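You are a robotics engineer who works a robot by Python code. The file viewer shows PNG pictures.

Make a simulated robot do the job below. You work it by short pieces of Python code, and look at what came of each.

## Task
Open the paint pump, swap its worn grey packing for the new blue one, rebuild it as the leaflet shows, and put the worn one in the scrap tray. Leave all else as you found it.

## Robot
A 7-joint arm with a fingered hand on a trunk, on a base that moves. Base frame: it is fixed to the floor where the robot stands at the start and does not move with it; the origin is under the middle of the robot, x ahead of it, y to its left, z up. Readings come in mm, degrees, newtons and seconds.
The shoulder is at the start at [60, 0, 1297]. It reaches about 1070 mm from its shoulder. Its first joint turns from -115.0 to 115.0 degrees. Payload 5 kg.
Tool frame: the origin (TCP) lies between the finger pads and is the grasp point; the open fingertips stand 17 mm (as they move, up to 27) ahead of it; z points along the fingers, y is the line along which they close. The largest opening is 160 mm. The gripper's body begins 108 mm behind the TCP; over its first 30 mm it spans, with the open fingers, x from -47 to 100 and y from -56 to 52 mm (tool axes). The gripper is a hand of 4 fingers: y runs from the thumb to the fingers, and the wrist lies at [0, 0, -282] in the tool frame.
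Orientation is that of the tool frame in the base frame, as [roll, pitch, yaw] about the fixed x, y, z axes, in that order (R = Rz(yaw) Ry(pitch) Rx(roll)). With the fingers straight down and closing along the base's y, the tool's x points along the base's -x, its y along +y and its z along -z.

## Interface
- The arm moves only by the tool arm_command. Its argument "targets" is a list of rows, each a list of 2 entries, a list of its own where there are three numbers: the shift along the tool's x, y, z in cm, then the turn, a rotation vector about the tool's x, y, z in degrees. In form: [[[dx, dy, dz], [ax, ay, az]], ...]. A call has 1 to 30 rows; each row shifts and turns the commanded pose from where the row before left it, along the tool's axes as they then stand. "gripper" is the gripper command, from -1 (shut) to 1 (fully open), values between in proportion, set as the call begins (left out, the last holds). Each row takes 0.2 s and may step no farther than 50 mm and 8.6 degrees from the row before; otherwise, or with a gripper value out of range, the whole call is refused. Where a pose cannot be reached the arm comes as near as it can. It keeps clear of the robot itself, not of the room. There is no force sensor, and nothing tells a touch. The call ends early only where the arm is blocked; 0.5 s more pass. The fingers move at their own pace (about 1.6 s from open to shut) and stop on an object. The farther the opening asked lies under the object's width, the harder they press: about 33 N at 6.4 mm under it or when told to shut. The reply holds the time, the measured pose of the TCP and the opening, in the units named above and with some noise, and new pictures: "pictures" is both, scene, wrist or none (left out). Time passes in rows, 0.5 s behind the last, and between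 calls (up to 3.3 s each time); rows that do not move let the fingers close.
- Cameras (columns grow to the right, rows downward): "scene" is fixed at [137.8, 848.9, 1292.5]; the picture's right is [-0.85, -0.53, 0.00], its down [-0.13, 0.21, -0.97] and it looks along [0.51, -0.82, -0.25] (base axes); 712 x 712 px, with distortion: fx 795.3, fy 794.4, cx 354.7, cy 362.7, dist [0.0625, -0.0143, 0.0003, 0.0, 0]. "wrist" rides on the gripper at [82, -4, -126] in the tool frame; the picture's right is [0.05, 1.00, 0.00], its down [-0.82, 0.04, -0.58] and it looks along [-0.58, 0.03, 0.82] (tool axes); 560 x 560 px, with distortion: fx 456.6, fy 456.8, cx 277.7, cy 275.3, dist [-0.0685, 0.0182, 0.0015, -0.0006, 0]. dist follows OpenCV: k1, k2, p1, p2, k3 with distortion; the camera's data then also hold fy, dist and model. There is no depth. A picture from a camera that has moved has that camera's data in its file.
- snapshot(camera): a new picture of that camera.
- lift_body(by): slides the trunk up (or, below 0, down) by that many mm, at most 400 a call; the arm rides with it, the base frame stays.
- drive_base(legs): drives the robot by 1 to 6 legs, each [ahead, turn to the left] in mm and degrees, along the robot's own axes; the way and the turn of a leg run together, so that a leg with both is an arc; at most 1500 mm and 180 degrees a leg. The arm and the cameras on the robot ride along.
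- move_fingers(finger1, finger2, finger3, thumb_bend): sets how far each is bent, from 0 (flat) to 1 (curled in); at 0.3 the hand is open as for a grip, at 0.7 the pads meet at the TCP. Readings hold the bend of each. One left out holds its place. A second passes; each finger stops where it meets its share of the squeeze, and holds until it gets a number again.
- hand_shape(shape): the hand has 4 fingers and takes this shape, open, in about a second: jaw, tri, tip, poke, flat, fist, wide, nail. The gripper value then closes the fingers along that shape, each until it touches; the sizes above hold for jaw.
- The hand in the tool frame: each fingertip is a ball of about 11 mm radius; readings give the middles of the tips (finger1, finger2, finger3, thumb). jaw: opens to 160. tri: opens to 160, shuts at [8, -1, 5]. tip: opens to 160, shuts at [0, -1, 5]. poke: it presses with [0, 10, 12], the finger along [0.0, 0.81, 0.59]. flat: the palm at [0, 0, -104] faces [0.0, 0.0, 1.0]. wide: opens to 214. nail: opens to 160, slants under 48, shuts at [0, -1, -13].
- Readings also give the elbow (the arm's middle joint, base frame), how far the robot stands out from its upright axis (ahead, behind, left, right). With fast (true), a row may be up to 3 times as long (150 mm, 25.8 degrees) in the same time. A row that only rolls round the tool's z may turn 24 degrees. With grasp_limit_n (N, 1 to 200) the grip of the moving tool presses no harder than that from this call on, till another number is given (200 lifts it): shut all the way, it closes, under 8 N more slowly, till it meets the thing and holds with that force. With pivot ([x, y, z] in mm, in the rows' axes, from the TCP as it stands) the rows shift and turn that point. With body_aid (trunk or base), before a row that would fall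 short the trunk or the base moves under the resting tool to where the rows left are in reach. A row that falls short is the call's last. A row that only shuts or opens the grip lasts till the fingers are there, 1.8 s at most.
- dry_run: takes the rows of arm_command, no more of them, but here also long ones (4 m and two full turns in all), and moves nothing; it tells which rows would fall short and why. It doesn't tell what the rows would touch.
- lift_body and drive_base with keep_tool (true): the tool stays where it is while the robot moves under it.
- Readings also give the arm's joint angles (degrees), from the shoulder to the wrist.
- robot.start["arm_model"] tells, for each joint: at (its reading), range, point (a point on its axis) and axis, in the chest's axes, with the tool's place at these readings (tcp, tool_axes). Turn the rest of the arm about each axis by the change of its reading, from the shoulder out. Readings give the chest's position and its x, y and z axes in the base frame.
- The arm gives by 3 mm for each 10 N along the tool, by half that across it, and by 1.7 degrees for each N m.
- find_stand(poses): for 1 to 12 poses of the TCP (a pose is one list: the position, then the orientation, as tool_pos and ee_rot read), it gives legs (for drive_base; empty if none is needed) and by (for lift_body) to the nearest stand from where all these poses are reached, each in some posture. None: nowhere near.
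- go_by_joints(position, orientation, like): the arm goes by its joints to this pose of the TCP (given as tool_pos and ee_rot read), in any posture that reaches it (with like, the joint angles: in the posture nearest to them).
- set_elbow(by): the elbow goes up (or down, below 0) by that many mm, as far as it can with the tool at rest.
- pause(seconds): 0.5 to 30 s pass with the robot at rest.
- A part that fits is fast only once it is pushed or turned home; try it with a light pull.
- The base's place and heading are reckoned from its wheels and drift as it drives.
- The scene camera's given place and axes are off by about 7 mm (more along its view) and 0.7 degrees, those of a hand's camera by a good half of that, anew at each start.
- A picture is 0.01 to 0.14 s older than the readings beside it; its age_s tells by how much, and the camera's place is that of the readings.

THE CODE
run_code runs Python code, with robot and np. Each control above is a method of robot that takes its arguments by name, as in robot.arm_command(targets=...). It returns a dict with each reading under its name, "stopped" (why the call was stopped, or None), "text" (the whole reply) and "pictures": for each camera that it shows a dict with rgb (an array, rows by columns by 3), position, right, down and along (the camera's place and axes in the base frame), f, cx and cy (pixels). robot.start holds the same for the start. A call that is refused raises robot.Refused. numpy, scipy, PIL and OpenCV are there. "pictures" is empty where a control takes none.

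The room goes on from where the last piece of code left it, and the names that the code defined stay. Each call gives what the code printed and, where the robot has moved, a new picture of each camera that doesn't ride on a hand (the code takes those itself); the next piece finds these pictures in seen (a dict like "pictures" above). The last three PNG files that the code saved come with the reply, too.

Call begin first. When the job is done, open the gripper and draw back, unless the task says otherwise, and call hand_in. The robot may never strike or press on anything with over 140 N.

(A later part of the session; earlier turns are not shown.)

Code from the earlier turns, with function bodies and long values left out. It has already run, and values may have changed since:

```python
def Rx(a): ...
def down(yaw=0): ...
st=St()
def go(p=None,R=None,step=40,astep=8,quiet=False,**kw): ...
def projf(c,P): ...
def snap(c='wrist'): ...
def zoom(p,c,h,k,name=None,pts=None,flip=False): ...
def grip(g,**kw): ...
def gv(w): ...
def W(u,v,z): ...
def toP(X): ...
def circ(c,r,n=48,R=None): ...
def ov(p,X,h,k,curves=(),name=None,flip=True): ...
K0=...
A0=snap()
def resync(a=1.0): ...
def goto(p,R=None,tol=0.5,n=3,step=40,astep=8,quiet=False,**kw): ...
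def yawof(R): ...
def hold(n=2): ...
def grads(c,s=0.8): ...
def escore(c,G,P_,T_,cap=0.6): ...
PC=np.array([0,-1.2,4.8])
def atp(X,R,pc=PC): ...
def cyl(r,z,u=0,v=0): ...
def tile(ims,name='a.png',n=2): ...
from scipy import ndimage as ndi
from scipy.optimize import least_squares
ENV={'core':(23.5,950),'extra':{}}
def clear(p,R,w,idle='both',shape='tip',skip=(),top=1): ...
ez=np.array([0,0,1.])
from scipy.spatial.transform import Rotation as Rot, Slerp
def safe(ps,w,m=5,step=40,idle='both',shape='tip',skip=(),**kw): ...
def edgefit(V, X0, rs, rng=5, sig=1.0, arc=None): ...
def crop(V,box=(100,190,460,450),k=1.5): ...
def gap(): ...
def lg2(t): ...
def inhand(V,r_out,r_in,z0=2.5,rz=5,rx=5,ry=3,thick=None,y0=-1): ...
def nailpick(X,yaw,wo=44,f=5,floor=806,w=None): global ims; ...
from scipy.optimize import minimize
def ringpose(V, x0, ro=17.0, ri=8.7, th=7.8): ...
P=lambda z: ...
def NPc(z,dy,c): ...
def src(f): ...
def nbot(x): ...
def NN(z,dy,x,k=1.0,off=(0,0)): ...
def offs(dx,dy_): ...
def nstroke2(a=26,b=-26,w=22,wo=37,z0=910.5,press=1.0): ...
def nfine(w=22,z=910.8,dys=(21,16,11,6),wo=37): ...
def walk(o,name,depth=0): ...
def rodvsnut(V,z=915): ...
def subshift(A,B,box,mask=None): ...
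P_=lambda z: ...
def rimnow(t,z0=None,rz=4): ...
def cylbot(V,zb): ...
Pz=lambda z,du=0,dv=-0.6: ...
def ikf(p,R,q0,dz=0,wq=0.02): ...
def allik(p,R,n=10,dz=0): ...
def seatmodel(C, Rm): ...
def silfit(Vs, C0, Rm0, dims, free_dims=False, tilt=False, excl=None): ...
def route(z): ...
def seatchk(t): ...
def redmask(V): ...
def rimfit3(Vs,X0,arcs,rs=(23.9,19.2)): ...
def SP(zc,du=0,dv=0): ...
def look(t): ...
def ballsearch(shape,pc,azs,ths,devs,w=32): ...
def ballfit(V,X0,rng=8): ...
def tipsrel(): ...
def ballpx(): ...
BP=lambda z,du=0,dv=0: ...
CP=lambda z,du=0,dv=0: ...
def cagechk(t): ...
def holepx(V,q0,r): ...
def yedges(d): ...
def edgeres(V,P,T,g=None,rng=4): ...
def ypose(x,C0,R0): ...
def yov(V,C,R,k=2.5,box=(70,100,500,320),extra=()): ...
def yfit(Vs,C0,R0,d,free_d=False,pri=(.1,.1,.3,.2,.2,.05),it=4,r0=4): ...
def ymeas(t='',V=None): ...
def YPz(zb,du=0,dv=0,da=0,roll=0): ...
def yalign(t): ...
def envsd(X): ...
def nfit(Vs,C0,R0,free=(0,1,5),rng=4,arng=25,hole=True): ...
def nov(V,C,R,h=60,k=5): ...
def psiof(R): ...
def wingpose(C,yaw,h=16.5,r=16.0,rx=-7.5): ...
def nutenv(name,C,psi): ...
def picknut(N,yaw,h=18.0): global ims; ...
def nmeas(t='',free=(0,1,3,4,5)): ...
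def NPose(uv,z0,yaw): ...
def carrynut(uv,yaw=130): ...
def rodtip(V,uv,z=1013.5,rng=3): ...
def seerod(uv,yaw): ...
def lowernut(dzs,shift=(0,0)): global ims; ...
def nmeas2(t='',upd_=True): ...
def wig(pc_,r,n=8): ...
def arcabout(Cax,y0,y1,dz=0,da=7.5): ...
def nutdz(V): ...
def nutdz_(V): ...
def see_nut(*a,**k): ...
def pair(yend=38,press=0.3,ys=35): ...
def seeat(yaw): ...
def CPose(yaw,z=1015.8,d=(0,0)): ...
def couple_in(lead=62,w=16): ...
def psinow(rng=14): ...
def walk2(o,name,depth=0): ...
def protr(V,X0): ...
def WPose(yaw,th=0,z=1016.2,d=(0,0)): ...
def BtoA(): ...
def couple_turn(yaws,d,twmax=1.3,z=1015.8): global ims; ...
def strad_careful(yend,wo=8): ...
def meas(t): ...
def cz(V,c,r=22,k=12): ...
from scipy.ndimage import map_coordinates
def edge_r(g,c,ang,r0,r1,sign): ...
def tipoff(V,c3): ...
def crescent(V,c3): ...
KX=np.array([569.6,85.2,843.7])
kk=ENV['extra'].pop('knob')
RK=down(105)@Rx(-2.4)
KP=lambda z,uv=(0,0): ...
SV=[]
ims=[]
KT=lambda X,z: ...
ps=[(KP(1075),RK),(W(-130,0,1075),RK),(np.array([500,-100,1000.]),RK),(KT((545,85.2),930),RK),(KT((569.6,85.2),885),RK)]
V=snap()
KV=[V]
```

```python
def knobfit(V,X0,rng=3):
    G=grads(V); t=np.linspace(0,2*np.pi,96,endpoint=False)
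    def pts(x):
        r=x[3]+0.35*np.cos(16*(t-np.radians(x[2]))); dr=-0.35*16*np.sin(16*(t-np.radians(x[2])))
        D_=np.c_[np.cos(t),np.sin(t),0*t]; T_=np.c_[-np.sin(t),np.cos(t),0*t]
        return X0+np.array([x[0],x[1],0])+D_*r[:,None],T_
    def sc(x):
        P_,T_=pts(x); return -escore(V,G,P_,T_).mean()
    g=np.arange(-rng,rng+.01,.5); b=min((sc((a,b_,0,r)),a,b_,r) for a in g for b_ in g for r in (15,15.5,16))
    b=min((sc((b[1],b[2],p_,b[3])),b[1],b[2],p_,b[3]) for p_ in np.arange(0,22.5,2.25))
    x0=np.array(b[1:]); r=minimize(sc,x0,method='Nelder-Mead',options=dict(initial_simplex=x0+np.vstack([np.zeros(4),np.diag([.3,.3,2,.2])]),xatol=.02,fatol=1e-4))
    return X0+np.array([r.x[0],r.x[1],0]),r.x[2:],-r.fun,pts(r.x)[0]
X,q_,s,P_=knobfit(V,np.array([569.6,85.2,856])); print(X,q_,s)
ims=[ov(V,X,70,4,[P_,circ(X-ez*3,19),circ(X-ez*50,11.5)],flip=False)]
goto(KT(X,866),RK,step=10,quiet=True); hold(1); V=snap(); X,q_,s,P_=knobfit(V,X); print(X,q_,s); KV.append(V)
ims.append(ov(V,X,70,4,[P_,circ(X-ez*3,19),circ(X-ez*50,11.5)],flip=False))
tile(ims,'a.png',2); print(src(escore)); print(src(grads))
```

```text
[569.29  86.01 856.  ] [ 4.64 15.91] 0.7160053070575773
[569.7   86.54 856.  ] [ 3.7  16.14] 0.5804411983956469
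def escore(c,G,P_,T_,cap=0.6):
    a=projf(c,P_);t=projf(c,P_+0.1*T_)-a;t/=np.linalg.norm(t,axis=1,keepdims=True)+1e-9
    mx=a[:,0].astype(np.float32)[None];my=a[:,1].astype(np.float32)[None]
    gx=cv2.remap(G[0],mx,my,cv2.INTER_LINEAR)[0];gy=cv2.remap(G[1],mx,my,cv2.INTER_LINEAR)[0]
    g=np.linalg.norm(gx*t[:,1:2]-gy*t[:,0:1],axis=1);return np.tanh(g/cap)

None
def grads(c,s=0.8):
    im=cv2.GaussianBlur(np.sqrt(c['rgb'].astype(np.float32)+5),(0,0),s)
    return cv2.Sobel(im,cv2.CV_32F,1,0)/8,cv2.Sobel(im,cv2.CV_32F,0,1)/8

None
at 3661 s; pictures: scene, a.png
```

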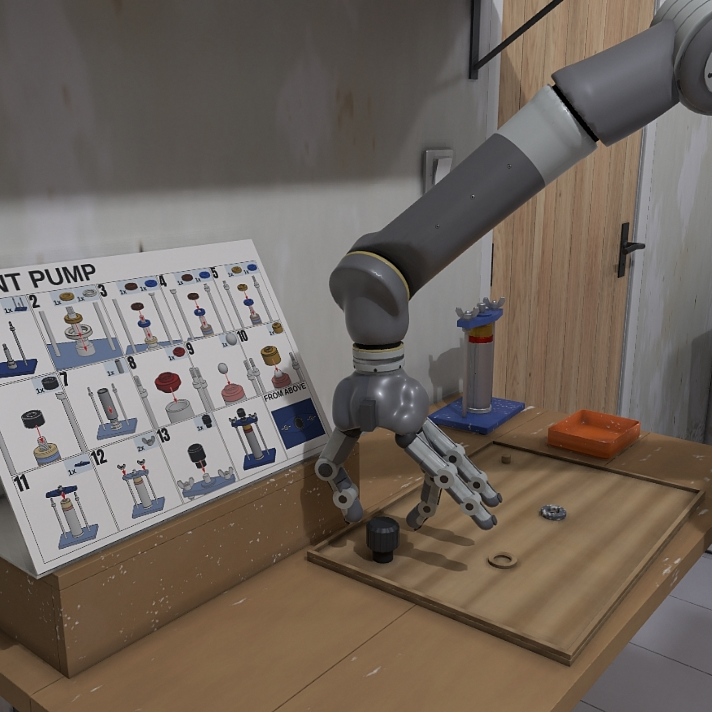

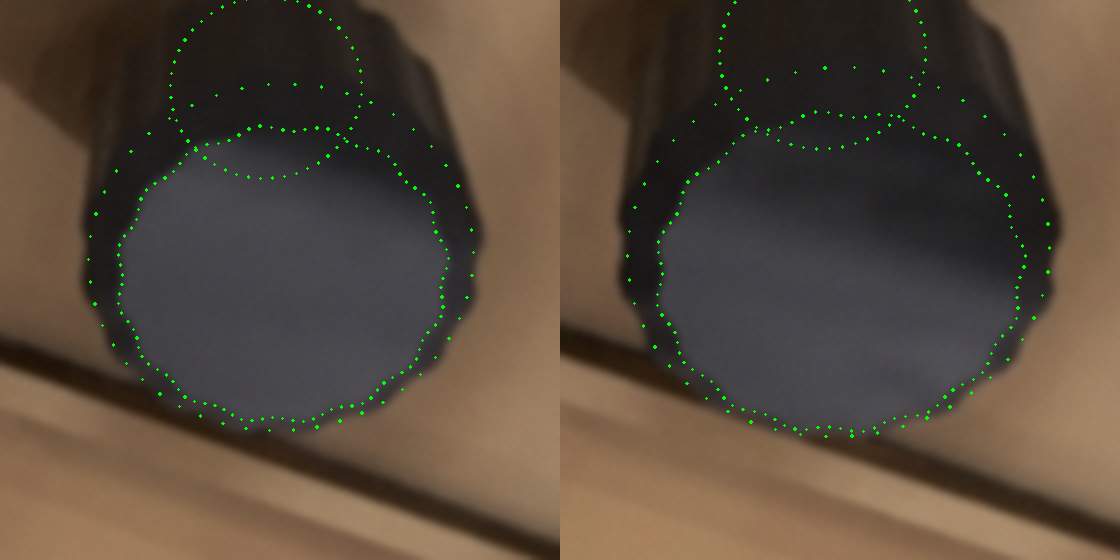

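```python
KX=np.array([569.5,86.2,856.]); ims=[]
goto(KT(KX,843.7),RK,step=8,quiet=True,tol=0.4); hold(1); lg2('at'); Va=snap(); Xa,q_,s,P_=knobfit(Va,KX,2); print(Xa,q_,s)
KM=lambda X,R=np.eye(3):[circ(X,16,R=R),circ(X-R[:,2]*4,20,R=R),circ(X-R[:,2]*31,20,R=R),circ(X-R[:,2]*50,11.5,R=R)]
ims.append(ov(Va,KX-ez*15,90,3,KM(KX),flip=False))
grip(gv(46)); hold(2); lg2('46')
grip(-1,grasp_limit_n=12); hold(3); lg2('shut'); print(st.last['fingertips']); Vb=snap(); Xb,q_,s,P_=knobfit(Vb,KX,3); print(Xb,q_,s); ims.append(ov(Vb,KX-ez*15,90,3,KM(Xb),flip=False))
KN=dict(c=st.eR.T@(Xb-st.e),R=st.eR.T.copy())
go(st.p+ez*15,step=4,quiet=True); hold(3); lg2('up'); print(st.last['fingertips']); Vc=snap(); Xc0=st.e+st.eR@KN['c']; Xc,q_,s,P_=knobfit(Vc,Xc0,3); print(Xc-Xc0,q_,s); ims.append(ov(Vc,Xc0-ez*15,90,3,KM(Xc0),flip=False))
S_=snap('scene'); ims.append(zoom(S_,projf(S_,st.e[None])[0]+[0,12],45,6))
tile(ims,'a.png',2); print(KN['c'])
```

```text
at       t3663.9 w53.8 g53.8 c0.0 e-p [0.2 0.2 1.2] twist 0.63
[568.56  87.12 856.  ] [ 5.22 16.39] 0.5941814997380092
46       t3665.4 w45.3 g48.4 c0.2 e-p [0.2 0.2 1.1] twist 0.63
shut     t3667.5 w35.7 g35.3 c0.8 e-p [0.2 0.2 1.2] twist 0.63
[[29.3, 106.8, -0.6], [0.0, 28.4, 6.2], [-30.1, 102.5, 1.3], [-0.3, -28.9, 4.2]]
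[566.01  87.27 856.  ] [ 2.33 16.4 ] 0.5996286990877137
up       t3669.4 w35.7 g35.3 c0.8 e-p [1.  0.3 1.7] twist 0.55
[[29.3, 106.8, -0.6], [0.0, 28.4, 6.2], [-30.2, 98.7, 3.3], [-0.3, -28.9, 4.2]]
[0.01 0.02 0.  ] [ 1.84 16.37] 0.5937880522729042
[-2.16  2.15 -8.54]
at 3669 s; pictures: scene, a.png
```

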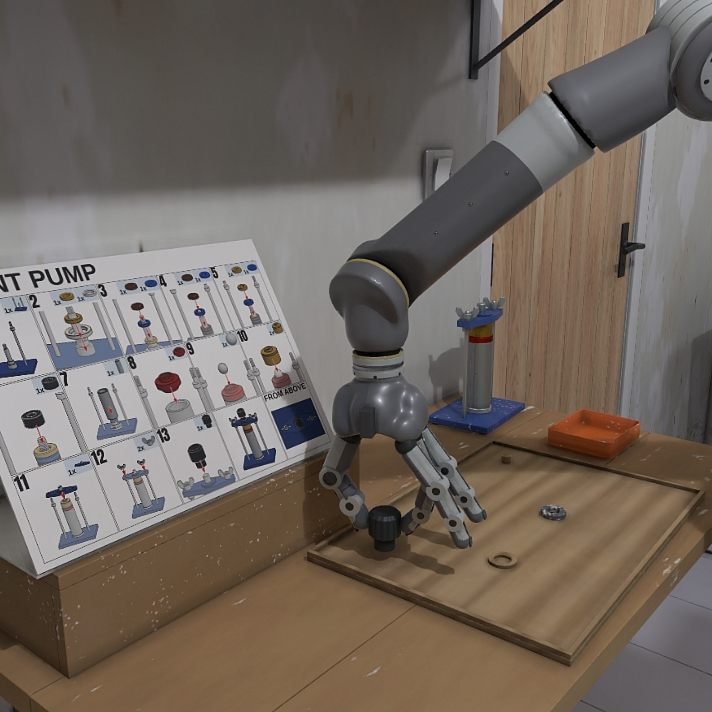

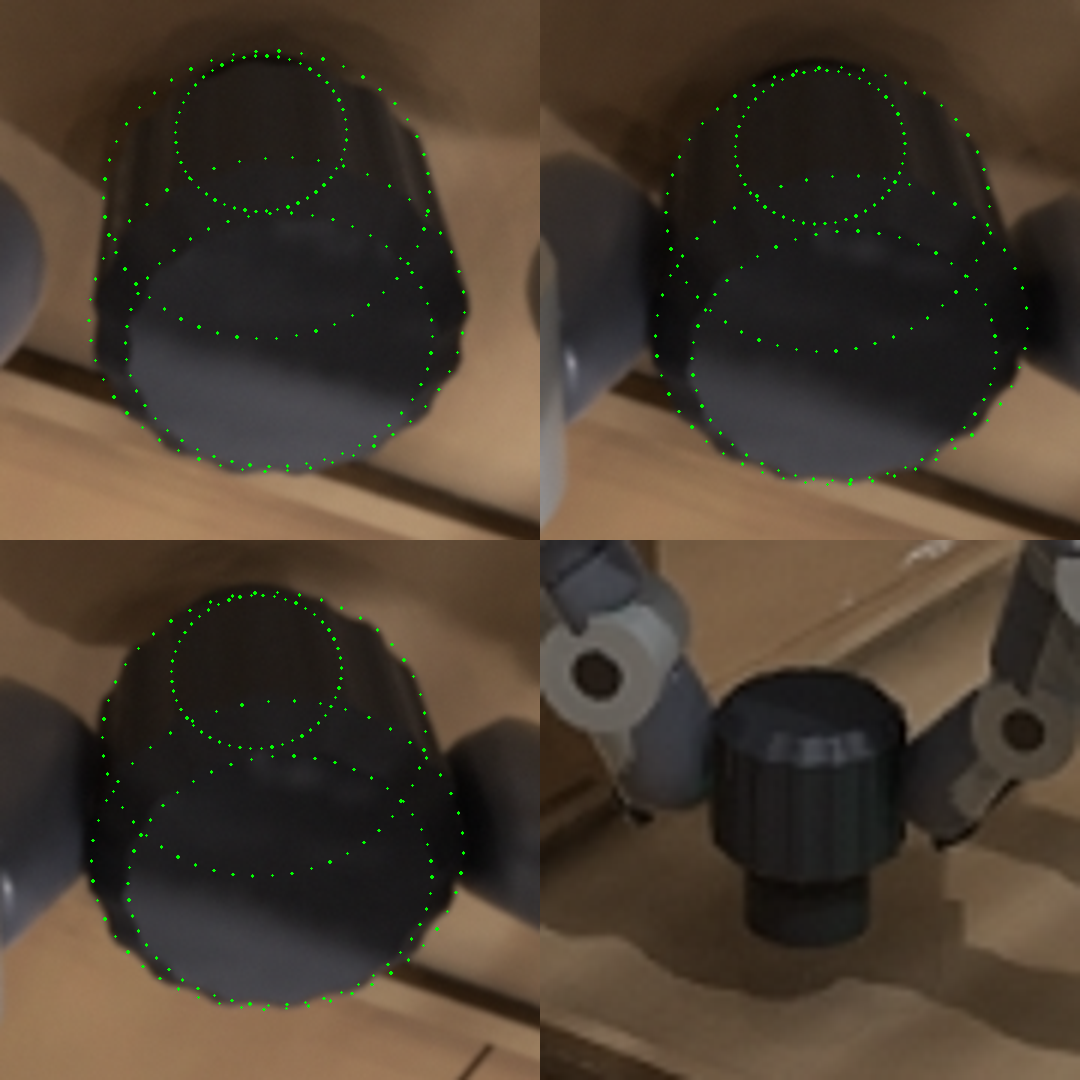

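```python
ENV['extra'].pop('knob')
ps=[(KT((560,84),900),RK),(KT((500,40),960),RK),(np.array([480,-100,1000.]),RK)]
safe(ps,36,m=5,step=25); hold(3); Vd=snap(); S_=snap('scene'); lg2('carry')
Xc0=st.e+st.eR@KN['c']
tile([Vd['rgb'],ov(Vd,Xc0-ez*15,90,3,KM(Xc0),flip=False),zoom(S_,projf(S_,st.e[None])[0]+[0,12],40,7),ov(S_,Xc0-ez*25,40,7,KM(Xc0),flip=False)],'a.png',2)
```

```text
[(19.1, 'riser', 'th_hub'), (32.2, 'leaflet', 'th_hub'), (84.9, 'leaflet', 'th_hub')]
every row is in reach

t 3672.3 est [ 480.37 -101.53  997.53] err [ 0.37 -1.53 -2.47] [ 0.38 -0.1   0.62] w 35.7 q [-61.7, 23.2, -40.9, 117.2, 5.3, 57.2, 151.3] elbz 1520.0 
carry    t3673.0 w35.7 g35.3 c0.8 e-p [ 1.1 -0.5  1.5] twist 0.62
at 3673 s; pictures: scene, a.png
```

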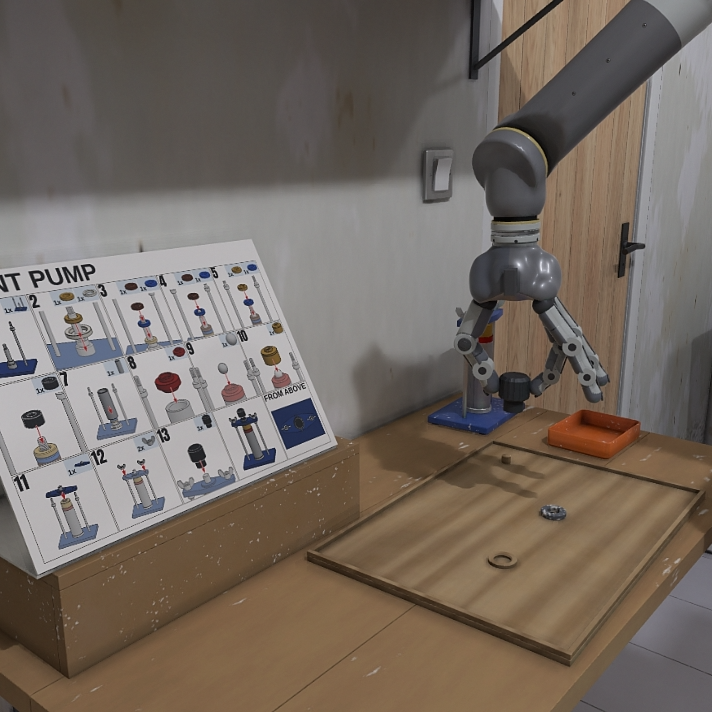

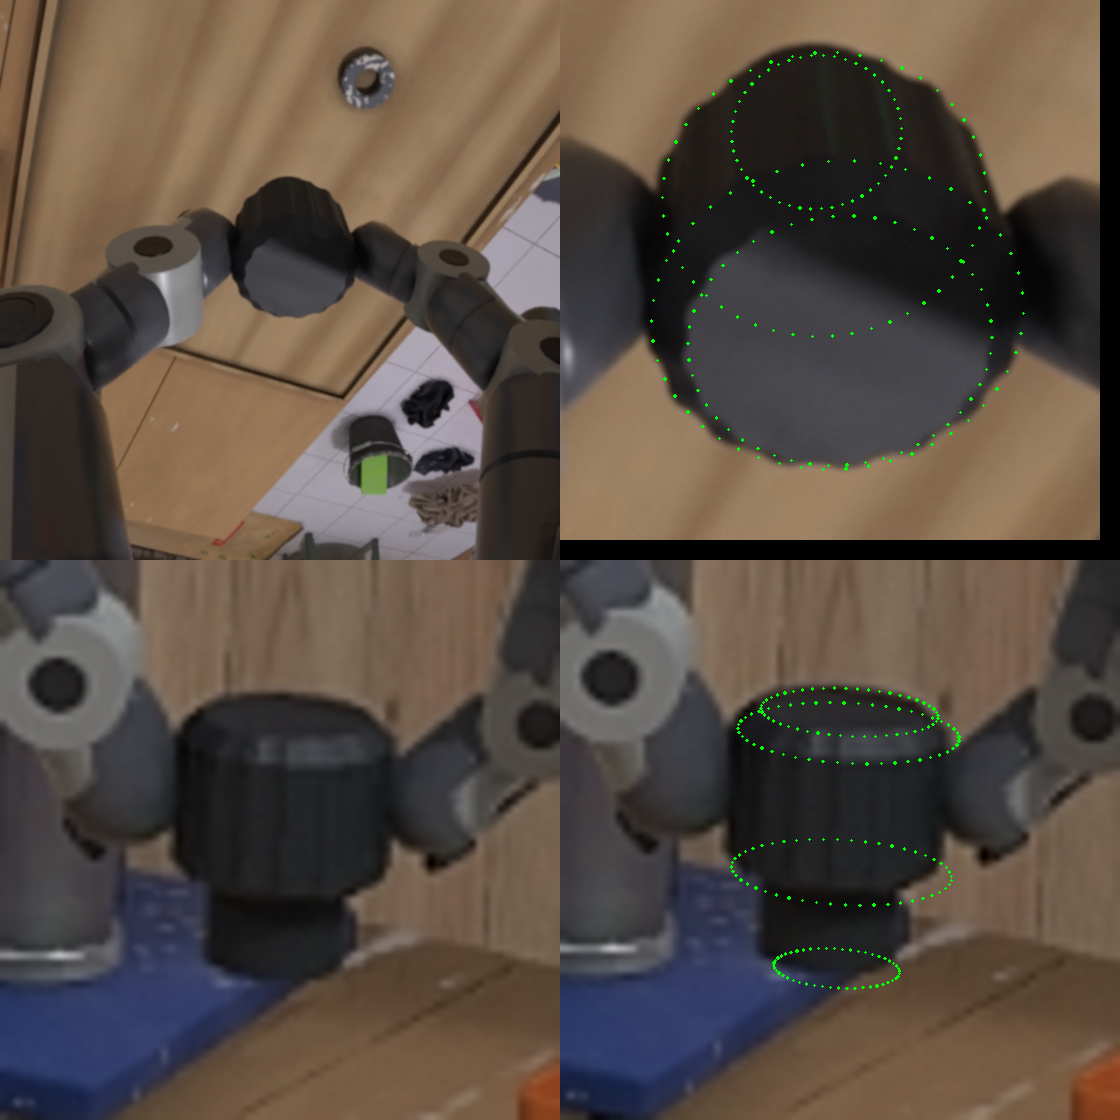

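```python
def outline(V,c3):
    g=V['rgb'][...,0].astype(float); u=projf(V,c3[None])[0]; P=[]
    for a in np.radians(np.r_[np.arange(-150,-29,1.5),np.arange(35,146,1.5)]):
        rs=np.arange(40,95,0.1); v=map_coordinates(g,[u[1]+rs*np.sin(a),u[0]+rs*np.cos(a)],order=1); dv=ndi.gaussian_filter1d(v,7,order=1); i=np.argmax(dv)
        P.append((u[0]+rs[i]*np.cos(a),u[1]+rs[i]*np.sin(a),np.degrees(a),dv[i]*10))
    return np.array(P)
from scipy.spatial import ConvexHull
def sdpoly(P,Q):
    h=ConvexHull(Q); return (P@h.equations[:,:2].T+h.equations[:,2]).max(1)
def kres(V,P,X,R,dm):
    body=projf(V,np.vstack([circ(X,dm[0],96,R),circ(X-R[:,2]*4,dm[1],96,R),circ(X-R[:,2]*dm[2],dm[1],96,R)]))
    neck=projf(V,np.vstack([circ(X-R[:,2]*30,dm[3],96,R),circ(X-R[:,2]*49.5,dm[3],96,R)]))
    return np.minimum(sdpoly(P[:,:2],body),sdpoly(P[:,:2],neck))
Pd=outline(Vd,Xc0-ez*20)
for rn in (13,13.5,14):
    f_=lambda x:kres(Vd,Pd,Xc0+down(105)@np.array([x[0],x[1],0]),Rot.from_rotvec(down(105)@np.array([x[2],x[3],0]),degrees=True).as_matrix(),(16.2,x[4],x[5],rn))
    r=least_squares(f_,[0,0,0,0,19.6,30],loss='soft_l1',f_scale=.5); x=r.x
    Xk=Xc0+down(105)@np.array([x[0],x[1],0]); Rk_=Rot.from_rotvec(down(105)@np.array([x[2],x[3],0]),degrees=True).as_matrix()
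    print(rn,np.round(x,2),np.round(np.std(r.fun),2),'top',np.round(Vd['est'][1].T@(Xk-Vd['est'][0]),1),'bottom (level tool xy)',np.round(down(105).T@(Xk-Rk_[:,2]*49.5-Vd['est'][0]),1))
# the same model on the pictures where the knob stood upright on the tray
for Vv in (KV[0],KV[1],Va):
    Pv=outline(Vv,KX-ez*22) if Vv is Va else None
    if Pv is None: continue
    r=least_squares(lambda x:kres(Vv,Pv,KX+[x[0],x[1],0],np.eye(3),(16.2,x[2],x[3],x[4])),[0,0,19.6,30,13.5],loss='cauchy',f_scale=.5); print('upright',np.round(r.x,2),np.round(np.median(np.abs(r.fun)),2))
tile([zoom(Vd,projf(Vd,Xc0-ez*15),90,4,None,Pd[:,:2],False),zoom(Va,projf(Va,KX-ez*15),90,4,None,Pv[:,:2],False)],'a.png',2)
```

```text
13 [ 0.91 -0.14  0.63 -0.75 20.18 28.15] 0.64 top [-1.2  2.  -8.5] bottom (level tool xy) [-1.8  1.2 40.9]
13.5 [ 1.41 -0.24  0.38 -2.06 20.24 27.98] 0.63 top [-0.7  1.9 -8.6] bottom (level tool xy) [-2.5  1.3 40.8]
14 [ 1.91 -0.35  0.12 -3.34 20.3  27.66] 0.63 top [-0.2  1.8 -8.6] bottom (level tool xy) [-3.1  1.4 40.8]
upright [-0.38  0.3  20.14 27.54 12.48] 0.7
at 3673 s; pictures: a.png
```

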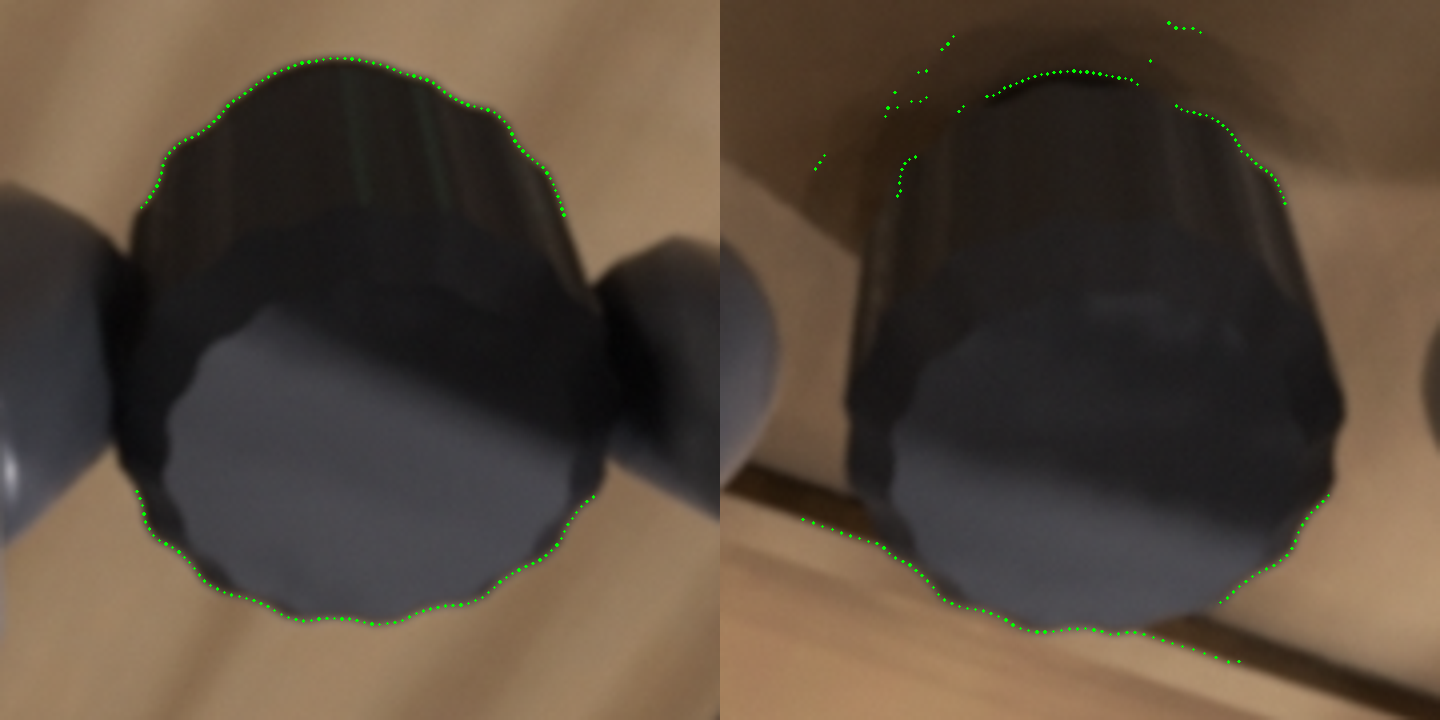

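```python
KN['b']=Vd['est'][1].T@(down(105)@np.array([-1.5,1.15,40.9])); KN['V']=Vd
SP=np.array([-1.1,0.4])
KB=lambda z,uv=None: atp(W(*(SP if uv is None else uv),z),RK,KN['b'])
ps=[(KB(1045,(-130,60)),RK),(KB(1045),RK),(KB(1028),RK)]
safe(ps,36,m=5,step=25); resync(0.9); goto(KB(1026),RK,quiet=True,tol=0.3,n=4); ims=[]
def klog(t):
    V=snap(); b=st.e+st.eR@KN['b']; print(t,'bottom',np.round(toP(b),1),'e-p',np.round(st.e-st.p,1),'g %.1f'%gap(),np.round(Rot.from_matrix(st.R.T@st.eR).as_rotvec(degrees=True),1))
    ims.append(crop(V,(190,110,400,330),2.2)); return V
V=klog('1026'); goto(KB(1020.5),RK,step=3,quiet=True,tol=0.3,n=3); V=klog('1020.5')
S_=snap('scene'); ims.append(zoom(S_,projf(S_,W(0,0,1020)[None])[0],32,7))
tile(ims,'a.png',3)
```

```text
[(88.9, 'nutL5', 'th_nail'), (27.4, 'wall', 'th_hub'), (27.4, 'wall', 'th_hub')]
every row is in reach

t 3677.7 est [ 690.21 -478.11 1065.29] err [ 4.24  0.99 -3.62] [0.32 0.06 0.59] w 35.7 q [-8.6, 49.1, -39.7, 64.4, 0.4, 93.0, 102.6] elbz 1408.6 
1026 bottom [  -1.4   -0.5 1026.8] e-p [-0.3 -1.   0.8] g 35.3 [ 0.1 -0.2 -0.6]
1020.5 bottom [  -1.5    0.2 1021.2] e-p [-0.5 -0.5  0.7] g 35.3 [ 0.2 -0.3 -0.6]
at 3682 s; pictures: scene, a.png
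```

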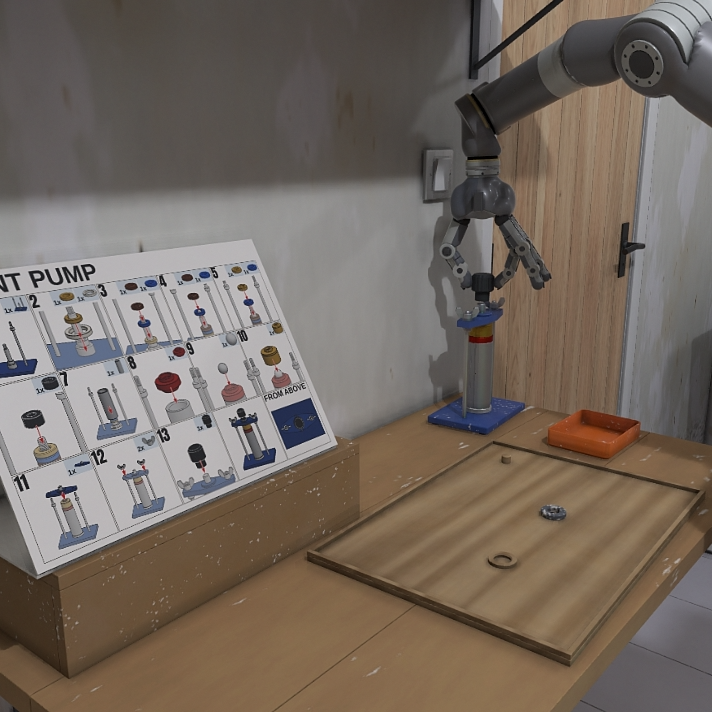

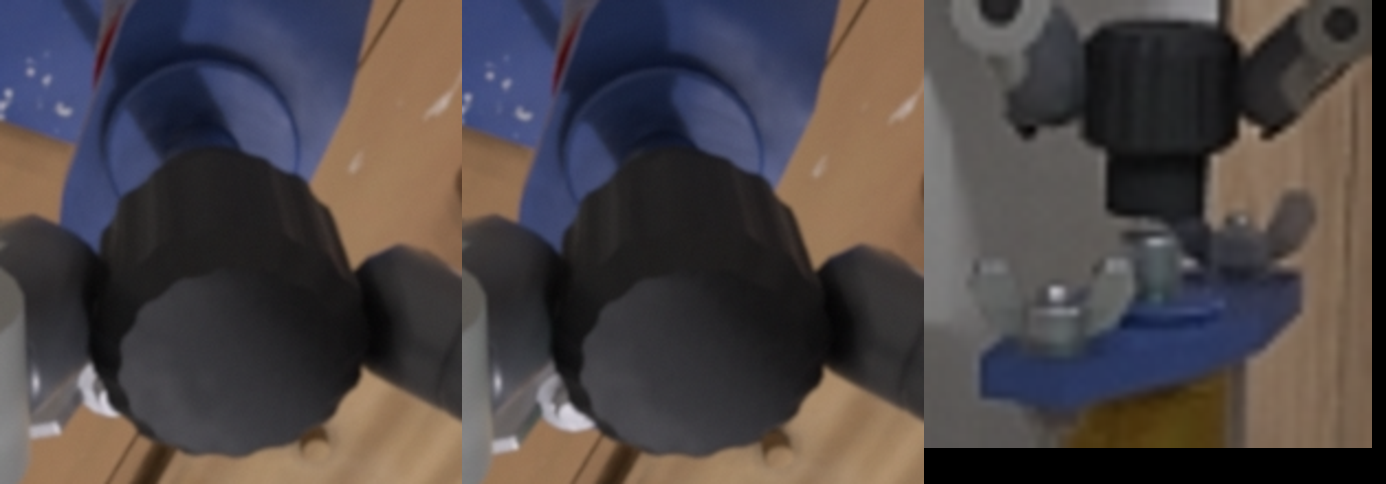

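```python
ims=[]
for z in (1018,1016,1014,1012,1009.5,1007):
    go(KB(z)+(W(0.3,0.1,0)-W(0,0,0)),RK,step=2,quiet=True); hold(1); V=klog('%.1f'%z)
    if (st.e-st.p)[2]>2.6: break
S_=snap('scene'); ims.append(zoom(S_,projf(S_,W(0,0,1020)[None])[0],32,7))
tile(ims,'a.png',4)
```

```text
1018.0 bottom [  -0.7    0.  1018.6] e-p [ 0.1 -0.6  0.6] g 35.3 [ 0.1 -0.2 -0.6]
1016.0 bottom [  -1.     0.4 1015.9] e-p [-0.2 -0.3 -0.1] g 35.3 [ 0.1 -0.3 -0.6]
1014.0 bottom [  -0.4   -0.  1014.2] e-p [ 0.3 -0.7  0.2] g 35.3 [ 0.1 -0.2 -0.6]
1012.0 bottom [  -0.4    0.2 1013.4] e-p [ 0.3 -0.5  1.4] g 35.3 [ 0.1 -0.2 -0.6]
1009.5 bottom [  -0.5    0.4 1010.6] e-p [ 0.3 -0.3  1.1] g 35.3 [ 0.1 -0.2 -0.6]
1007.0 bottom [  -0.6    1.1 1008. ] e-p [0.2 0.4 1. ] g 35.3 [ 0.1 -0.2 -0.6]
at 3687 s; pictures: scene, a.png
```

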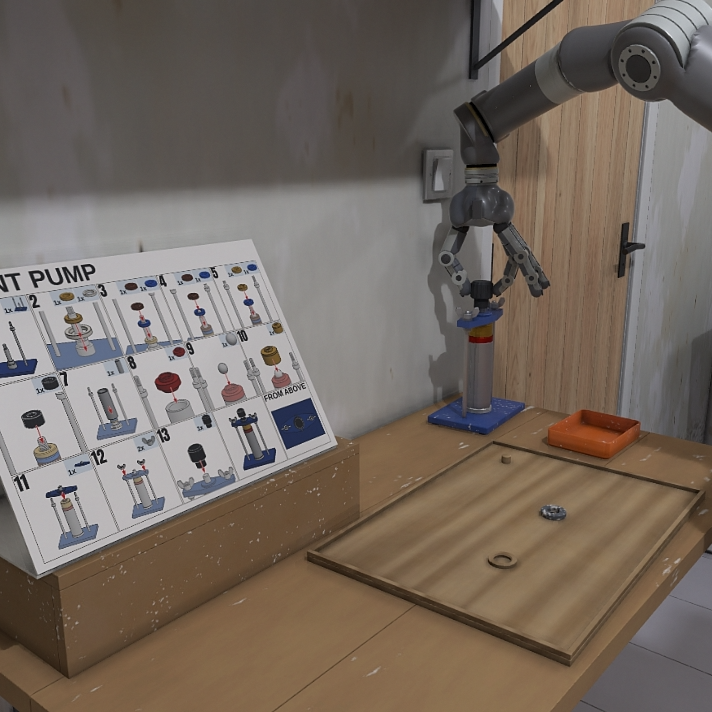

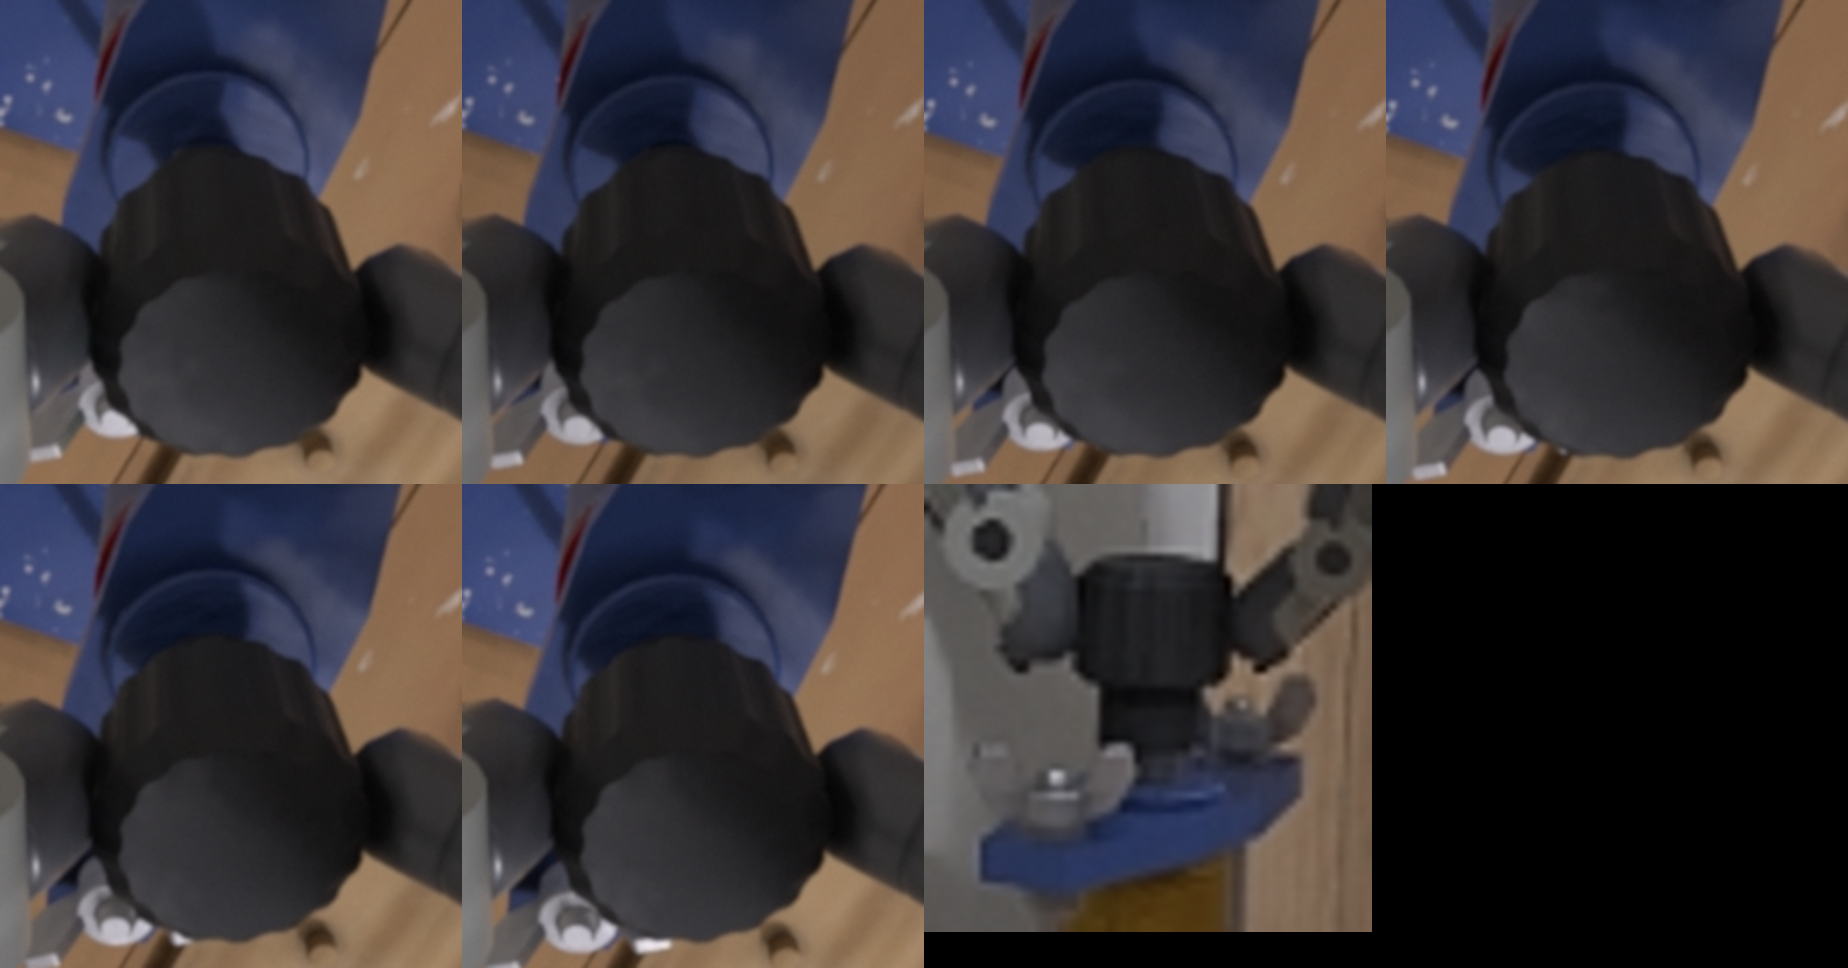

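```python
ims=[]
for z in (1005,1003,1001,999,997.5,996):
    go(KB(z)+(W(0.3,0.2,0)-W(0,0,0)),RK,step=2,quiet=True); hold(1); V=klog('%.1f'%z); print('   ',np.array(st.last['fingertips'])[[1,3]].tolist())
    if (st.e-st.p)[2]>5: break
S_=snap('scene'); ims.append(zoom(S_,projf(S_,W(0,0,1020)[None])[0],32,7))
tile(ims,'a.png',4)
```

```text
1005.0 bottom [  -0.7    1.3 1005.5] e-p [0.2 0.5 0.5] g 35.3 [ 0.1 -0.3 -0.6]
    [[0.0, 28.4, 6.2], [-0.3, -28.9, 4.2]]
1003.0 bottom [  -0.1    1.3 1004.2] e-p [0.7 0.4 1.2] g 35.3 [ 0.2 -0.3 -0.6]
    [[0.0, 28.4, 6.2], [-0.3, -28.9, 4.2]]
1001.0 bottom [  -0.7    1.3 1001.8] e-p [0.1 0.4 0.8] g 35.3 [ 0.2 -0.2 -0.7]
    [[0.0, 28.4, 6.2], [-0.3, -28.9, 4.2]]
999.0 bottom [  -0.1    1.1 1000. ] e-p [0.7 0.2 1. ] g 35.3 [ 0.2 -0.3 -0.7]
    [[0.0, 28.4, 6.2], [-0.3, -28.9, 4.2]]
997.5 bottom [ -0.9   1.  998.5] e-p [-0.1  0.2  1. ] g 35.3 [ 0.1 -0.3 -0.6]
    [[0.0, 28.4, 6.2], [-0.3, -28.9, 4.2]]
996.0 bottom [ -0.5   1.4 998.5] e-p [0.3 0.6 2.4] g 35.3 [ 0.1 -0.2 -0.6]
    [[0.0, 28.4, 6.2], [-0.3, -28.9, 4.2]]
at 3693 s; pictures: scene, a.png
```

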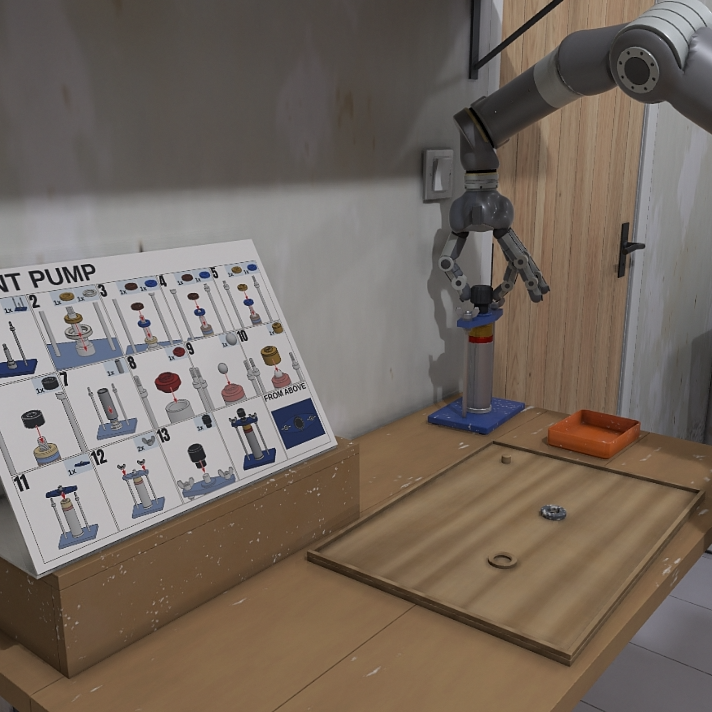

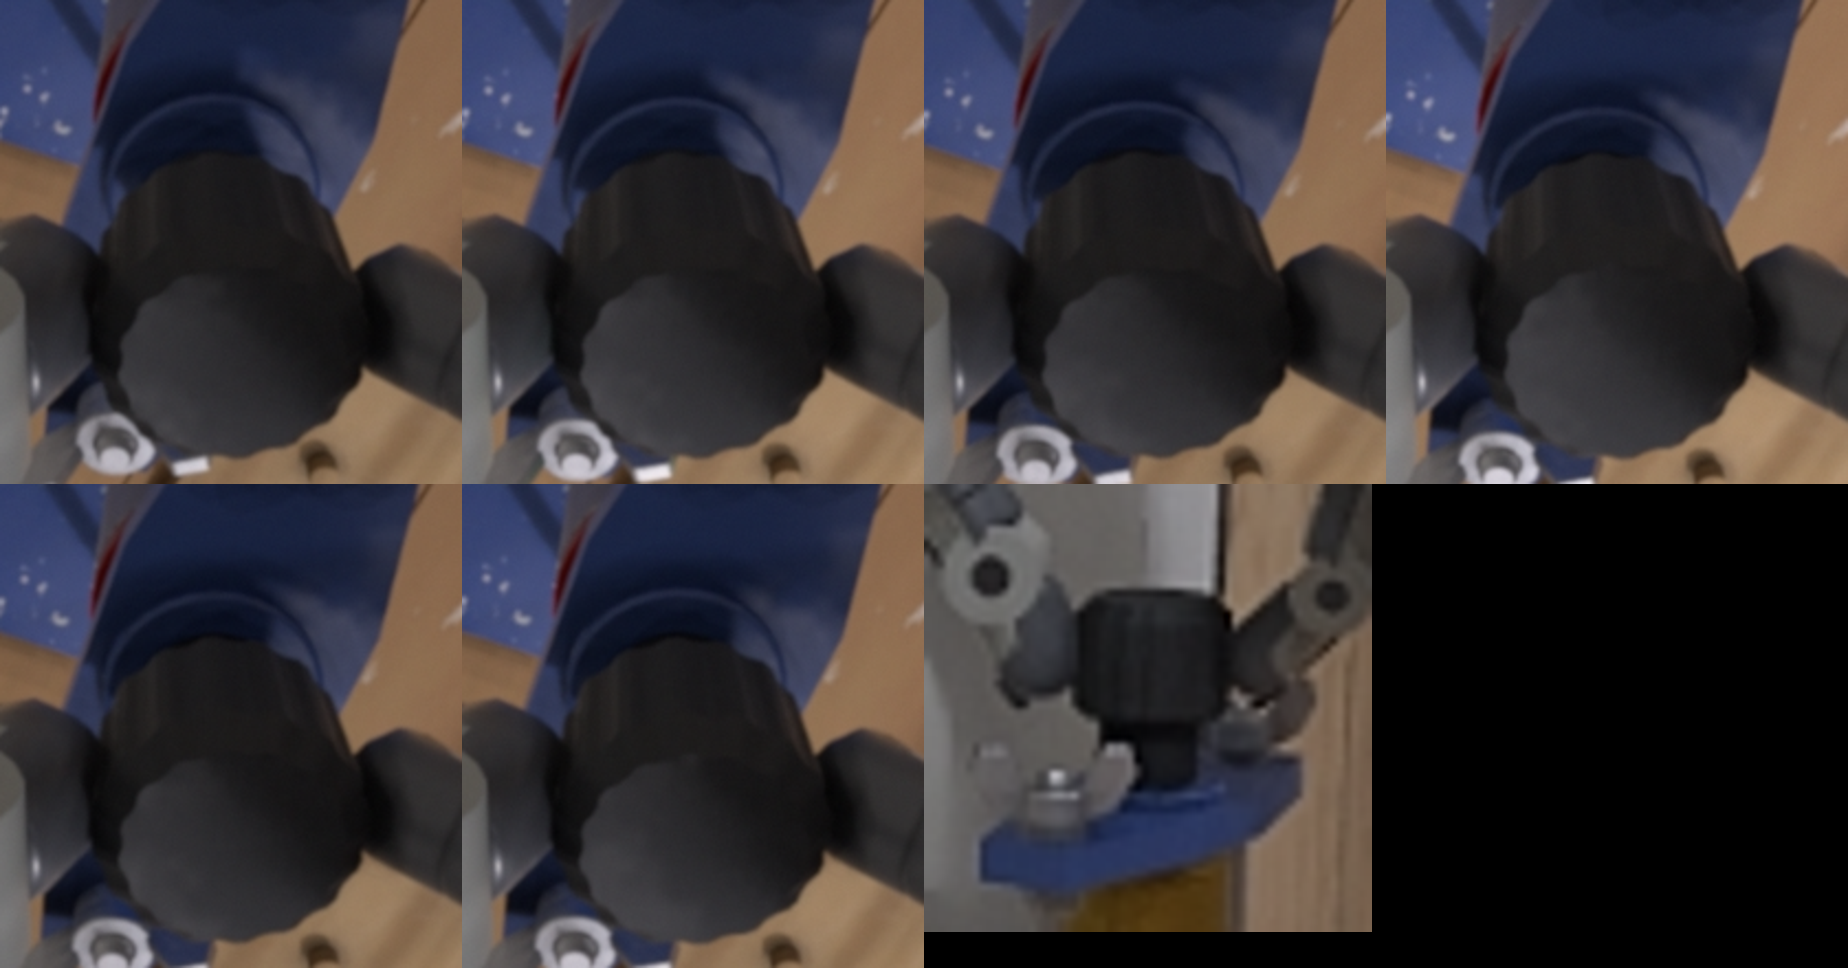

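```python
ims=[]
for z in (994.5,993,991.5):
    go(KB(z)+(W(0.3,0.2,0)-W(0,0,0)),RK,step=2,quiet=True); hold(1); V=klog('%.1f'%z); print('   ',np.array(st.last['fingertips'])[[1,3]].tolist())
    if (st.e-st.p)[2]>6: break
S_=snap('scene'); ims.append(zoom(S_,projf(S_,W(0,0,1020)[None])[0],32,7))
S0=robot.start['pictures']['scene']; ims.append(zoom(S0,projf(S_,W(0,0,1020)[None])[0],32,7))
tile(ims,'a.png',3)
```

```text
994.5 bottom [ -0.5   0.9 998.5] e-p [0.2 0.1 4. ] g 35.3 [ 0.2 -0.2 -0.7]
    [[0.0, 28.4, 6.2], [-0.3, -28.9, 4.2]]
993.0 bottom [  0.1   0.6 998.1] e-p [ 0.8 -0.2  5.1] g 34.1 [ 0.2 -0.1 -0.7]
    [[0.0, 28.4, 6.2], [0.1, -27.7, 4.1]]
991.5 bottom [ -0.1   0.5 997.2] e-p [ 0.6 -0.2  5.7] g 33.8 [ 0.1 -0.1 -0.7]
    [[-0.3, 28.1, 5.0], [0.1, -27.7, 4.1]]
at 3695 s; pictures: scene, a.png
```

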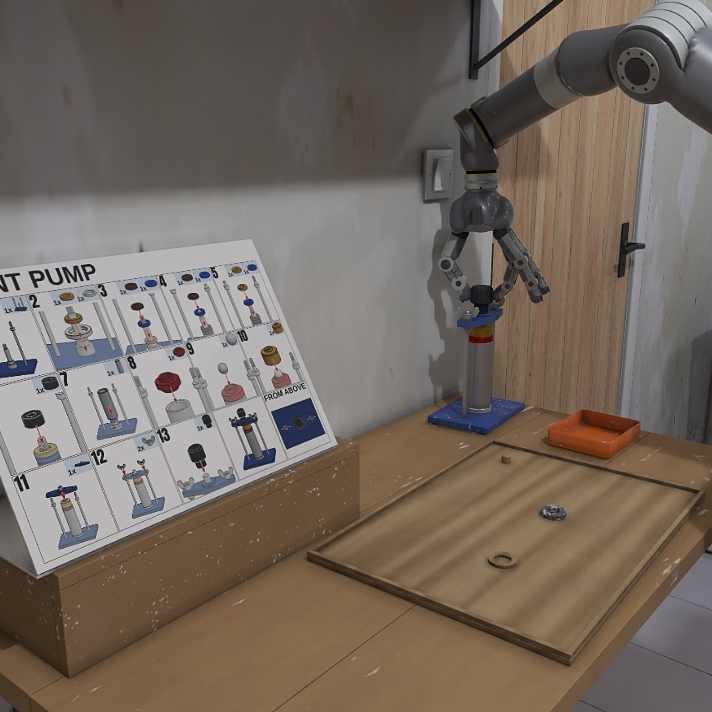

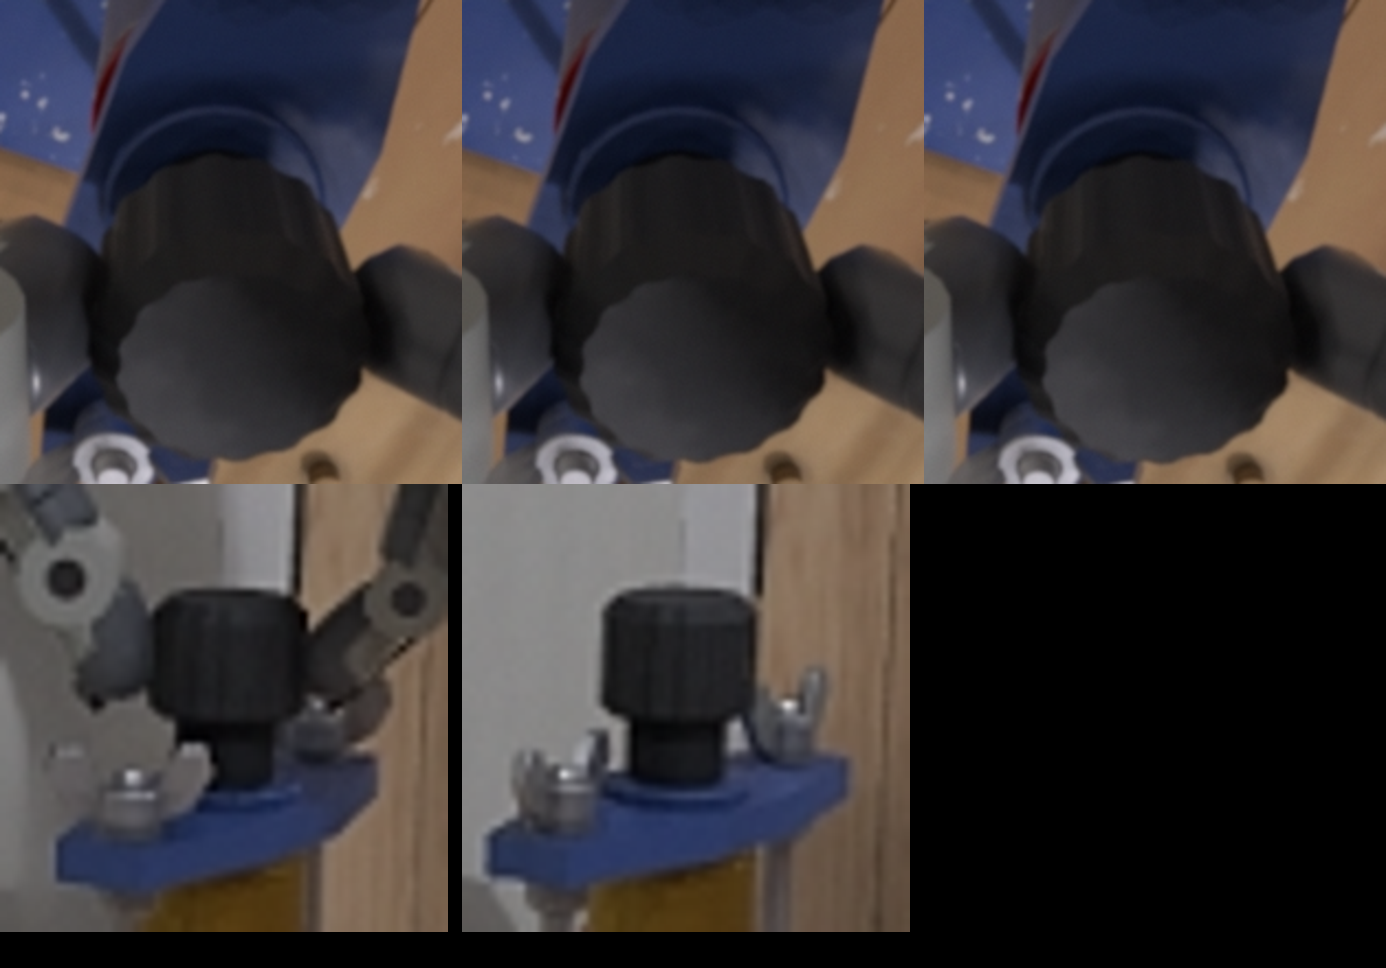

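```python
ims=[]
off=(W(0.3,0.2,0)-W(0,0,0))
for z in (995,998,1000,1001.2):
    go(KB(z)+off,RK,step=2,quiet=True); hold(2); V=klog('%.1f'%z); print('   ',np.array(st.last['fingertips'])[[1,3]].tolist())
S_=snap('scene'); ims.append(zoom(S_,projf(S_,W(0,0,1020)[None])[0],32,7))
tile(ims,'a.png',3)
```

```text
995.0 bottom [ -0.3   1.  998.2] e-p [0.5 0.3 3.2] g 33.6 [ 0.1 -0.1 -0.7]
    [[0.3, 27.9, 6.4], [0.1, -27.7, 4.1]]
998.0 bottom [ -1.4   1.3 998.7] e-p [-0.5  0.5  0.7] g 34.9 [ 0.1 -0.2 -0.7]
    [[0.3, 27.9, 6.4], [-0.5, -29.0, 3.5]]
1000.0 bottom [ -0.8   0.7 999.3] e-p [ 0.  -0.  -0.7] g 34.9 [ 0.  -0.2 -0.6]
    [[0.3, 27.9, 6.4], [-0.5, -29.0, 3.5]]
1001.2 bottom [ -1.3   1.8 998.9] e-p [-0.4  1.  -2.3] g 34.9 [-0.  -0.3 -0.6]
    [[0.3, 27.9, 6.4], [-0.5, -29.0, 3.5]]
at 3699 s; pictures: scene, a.png
```

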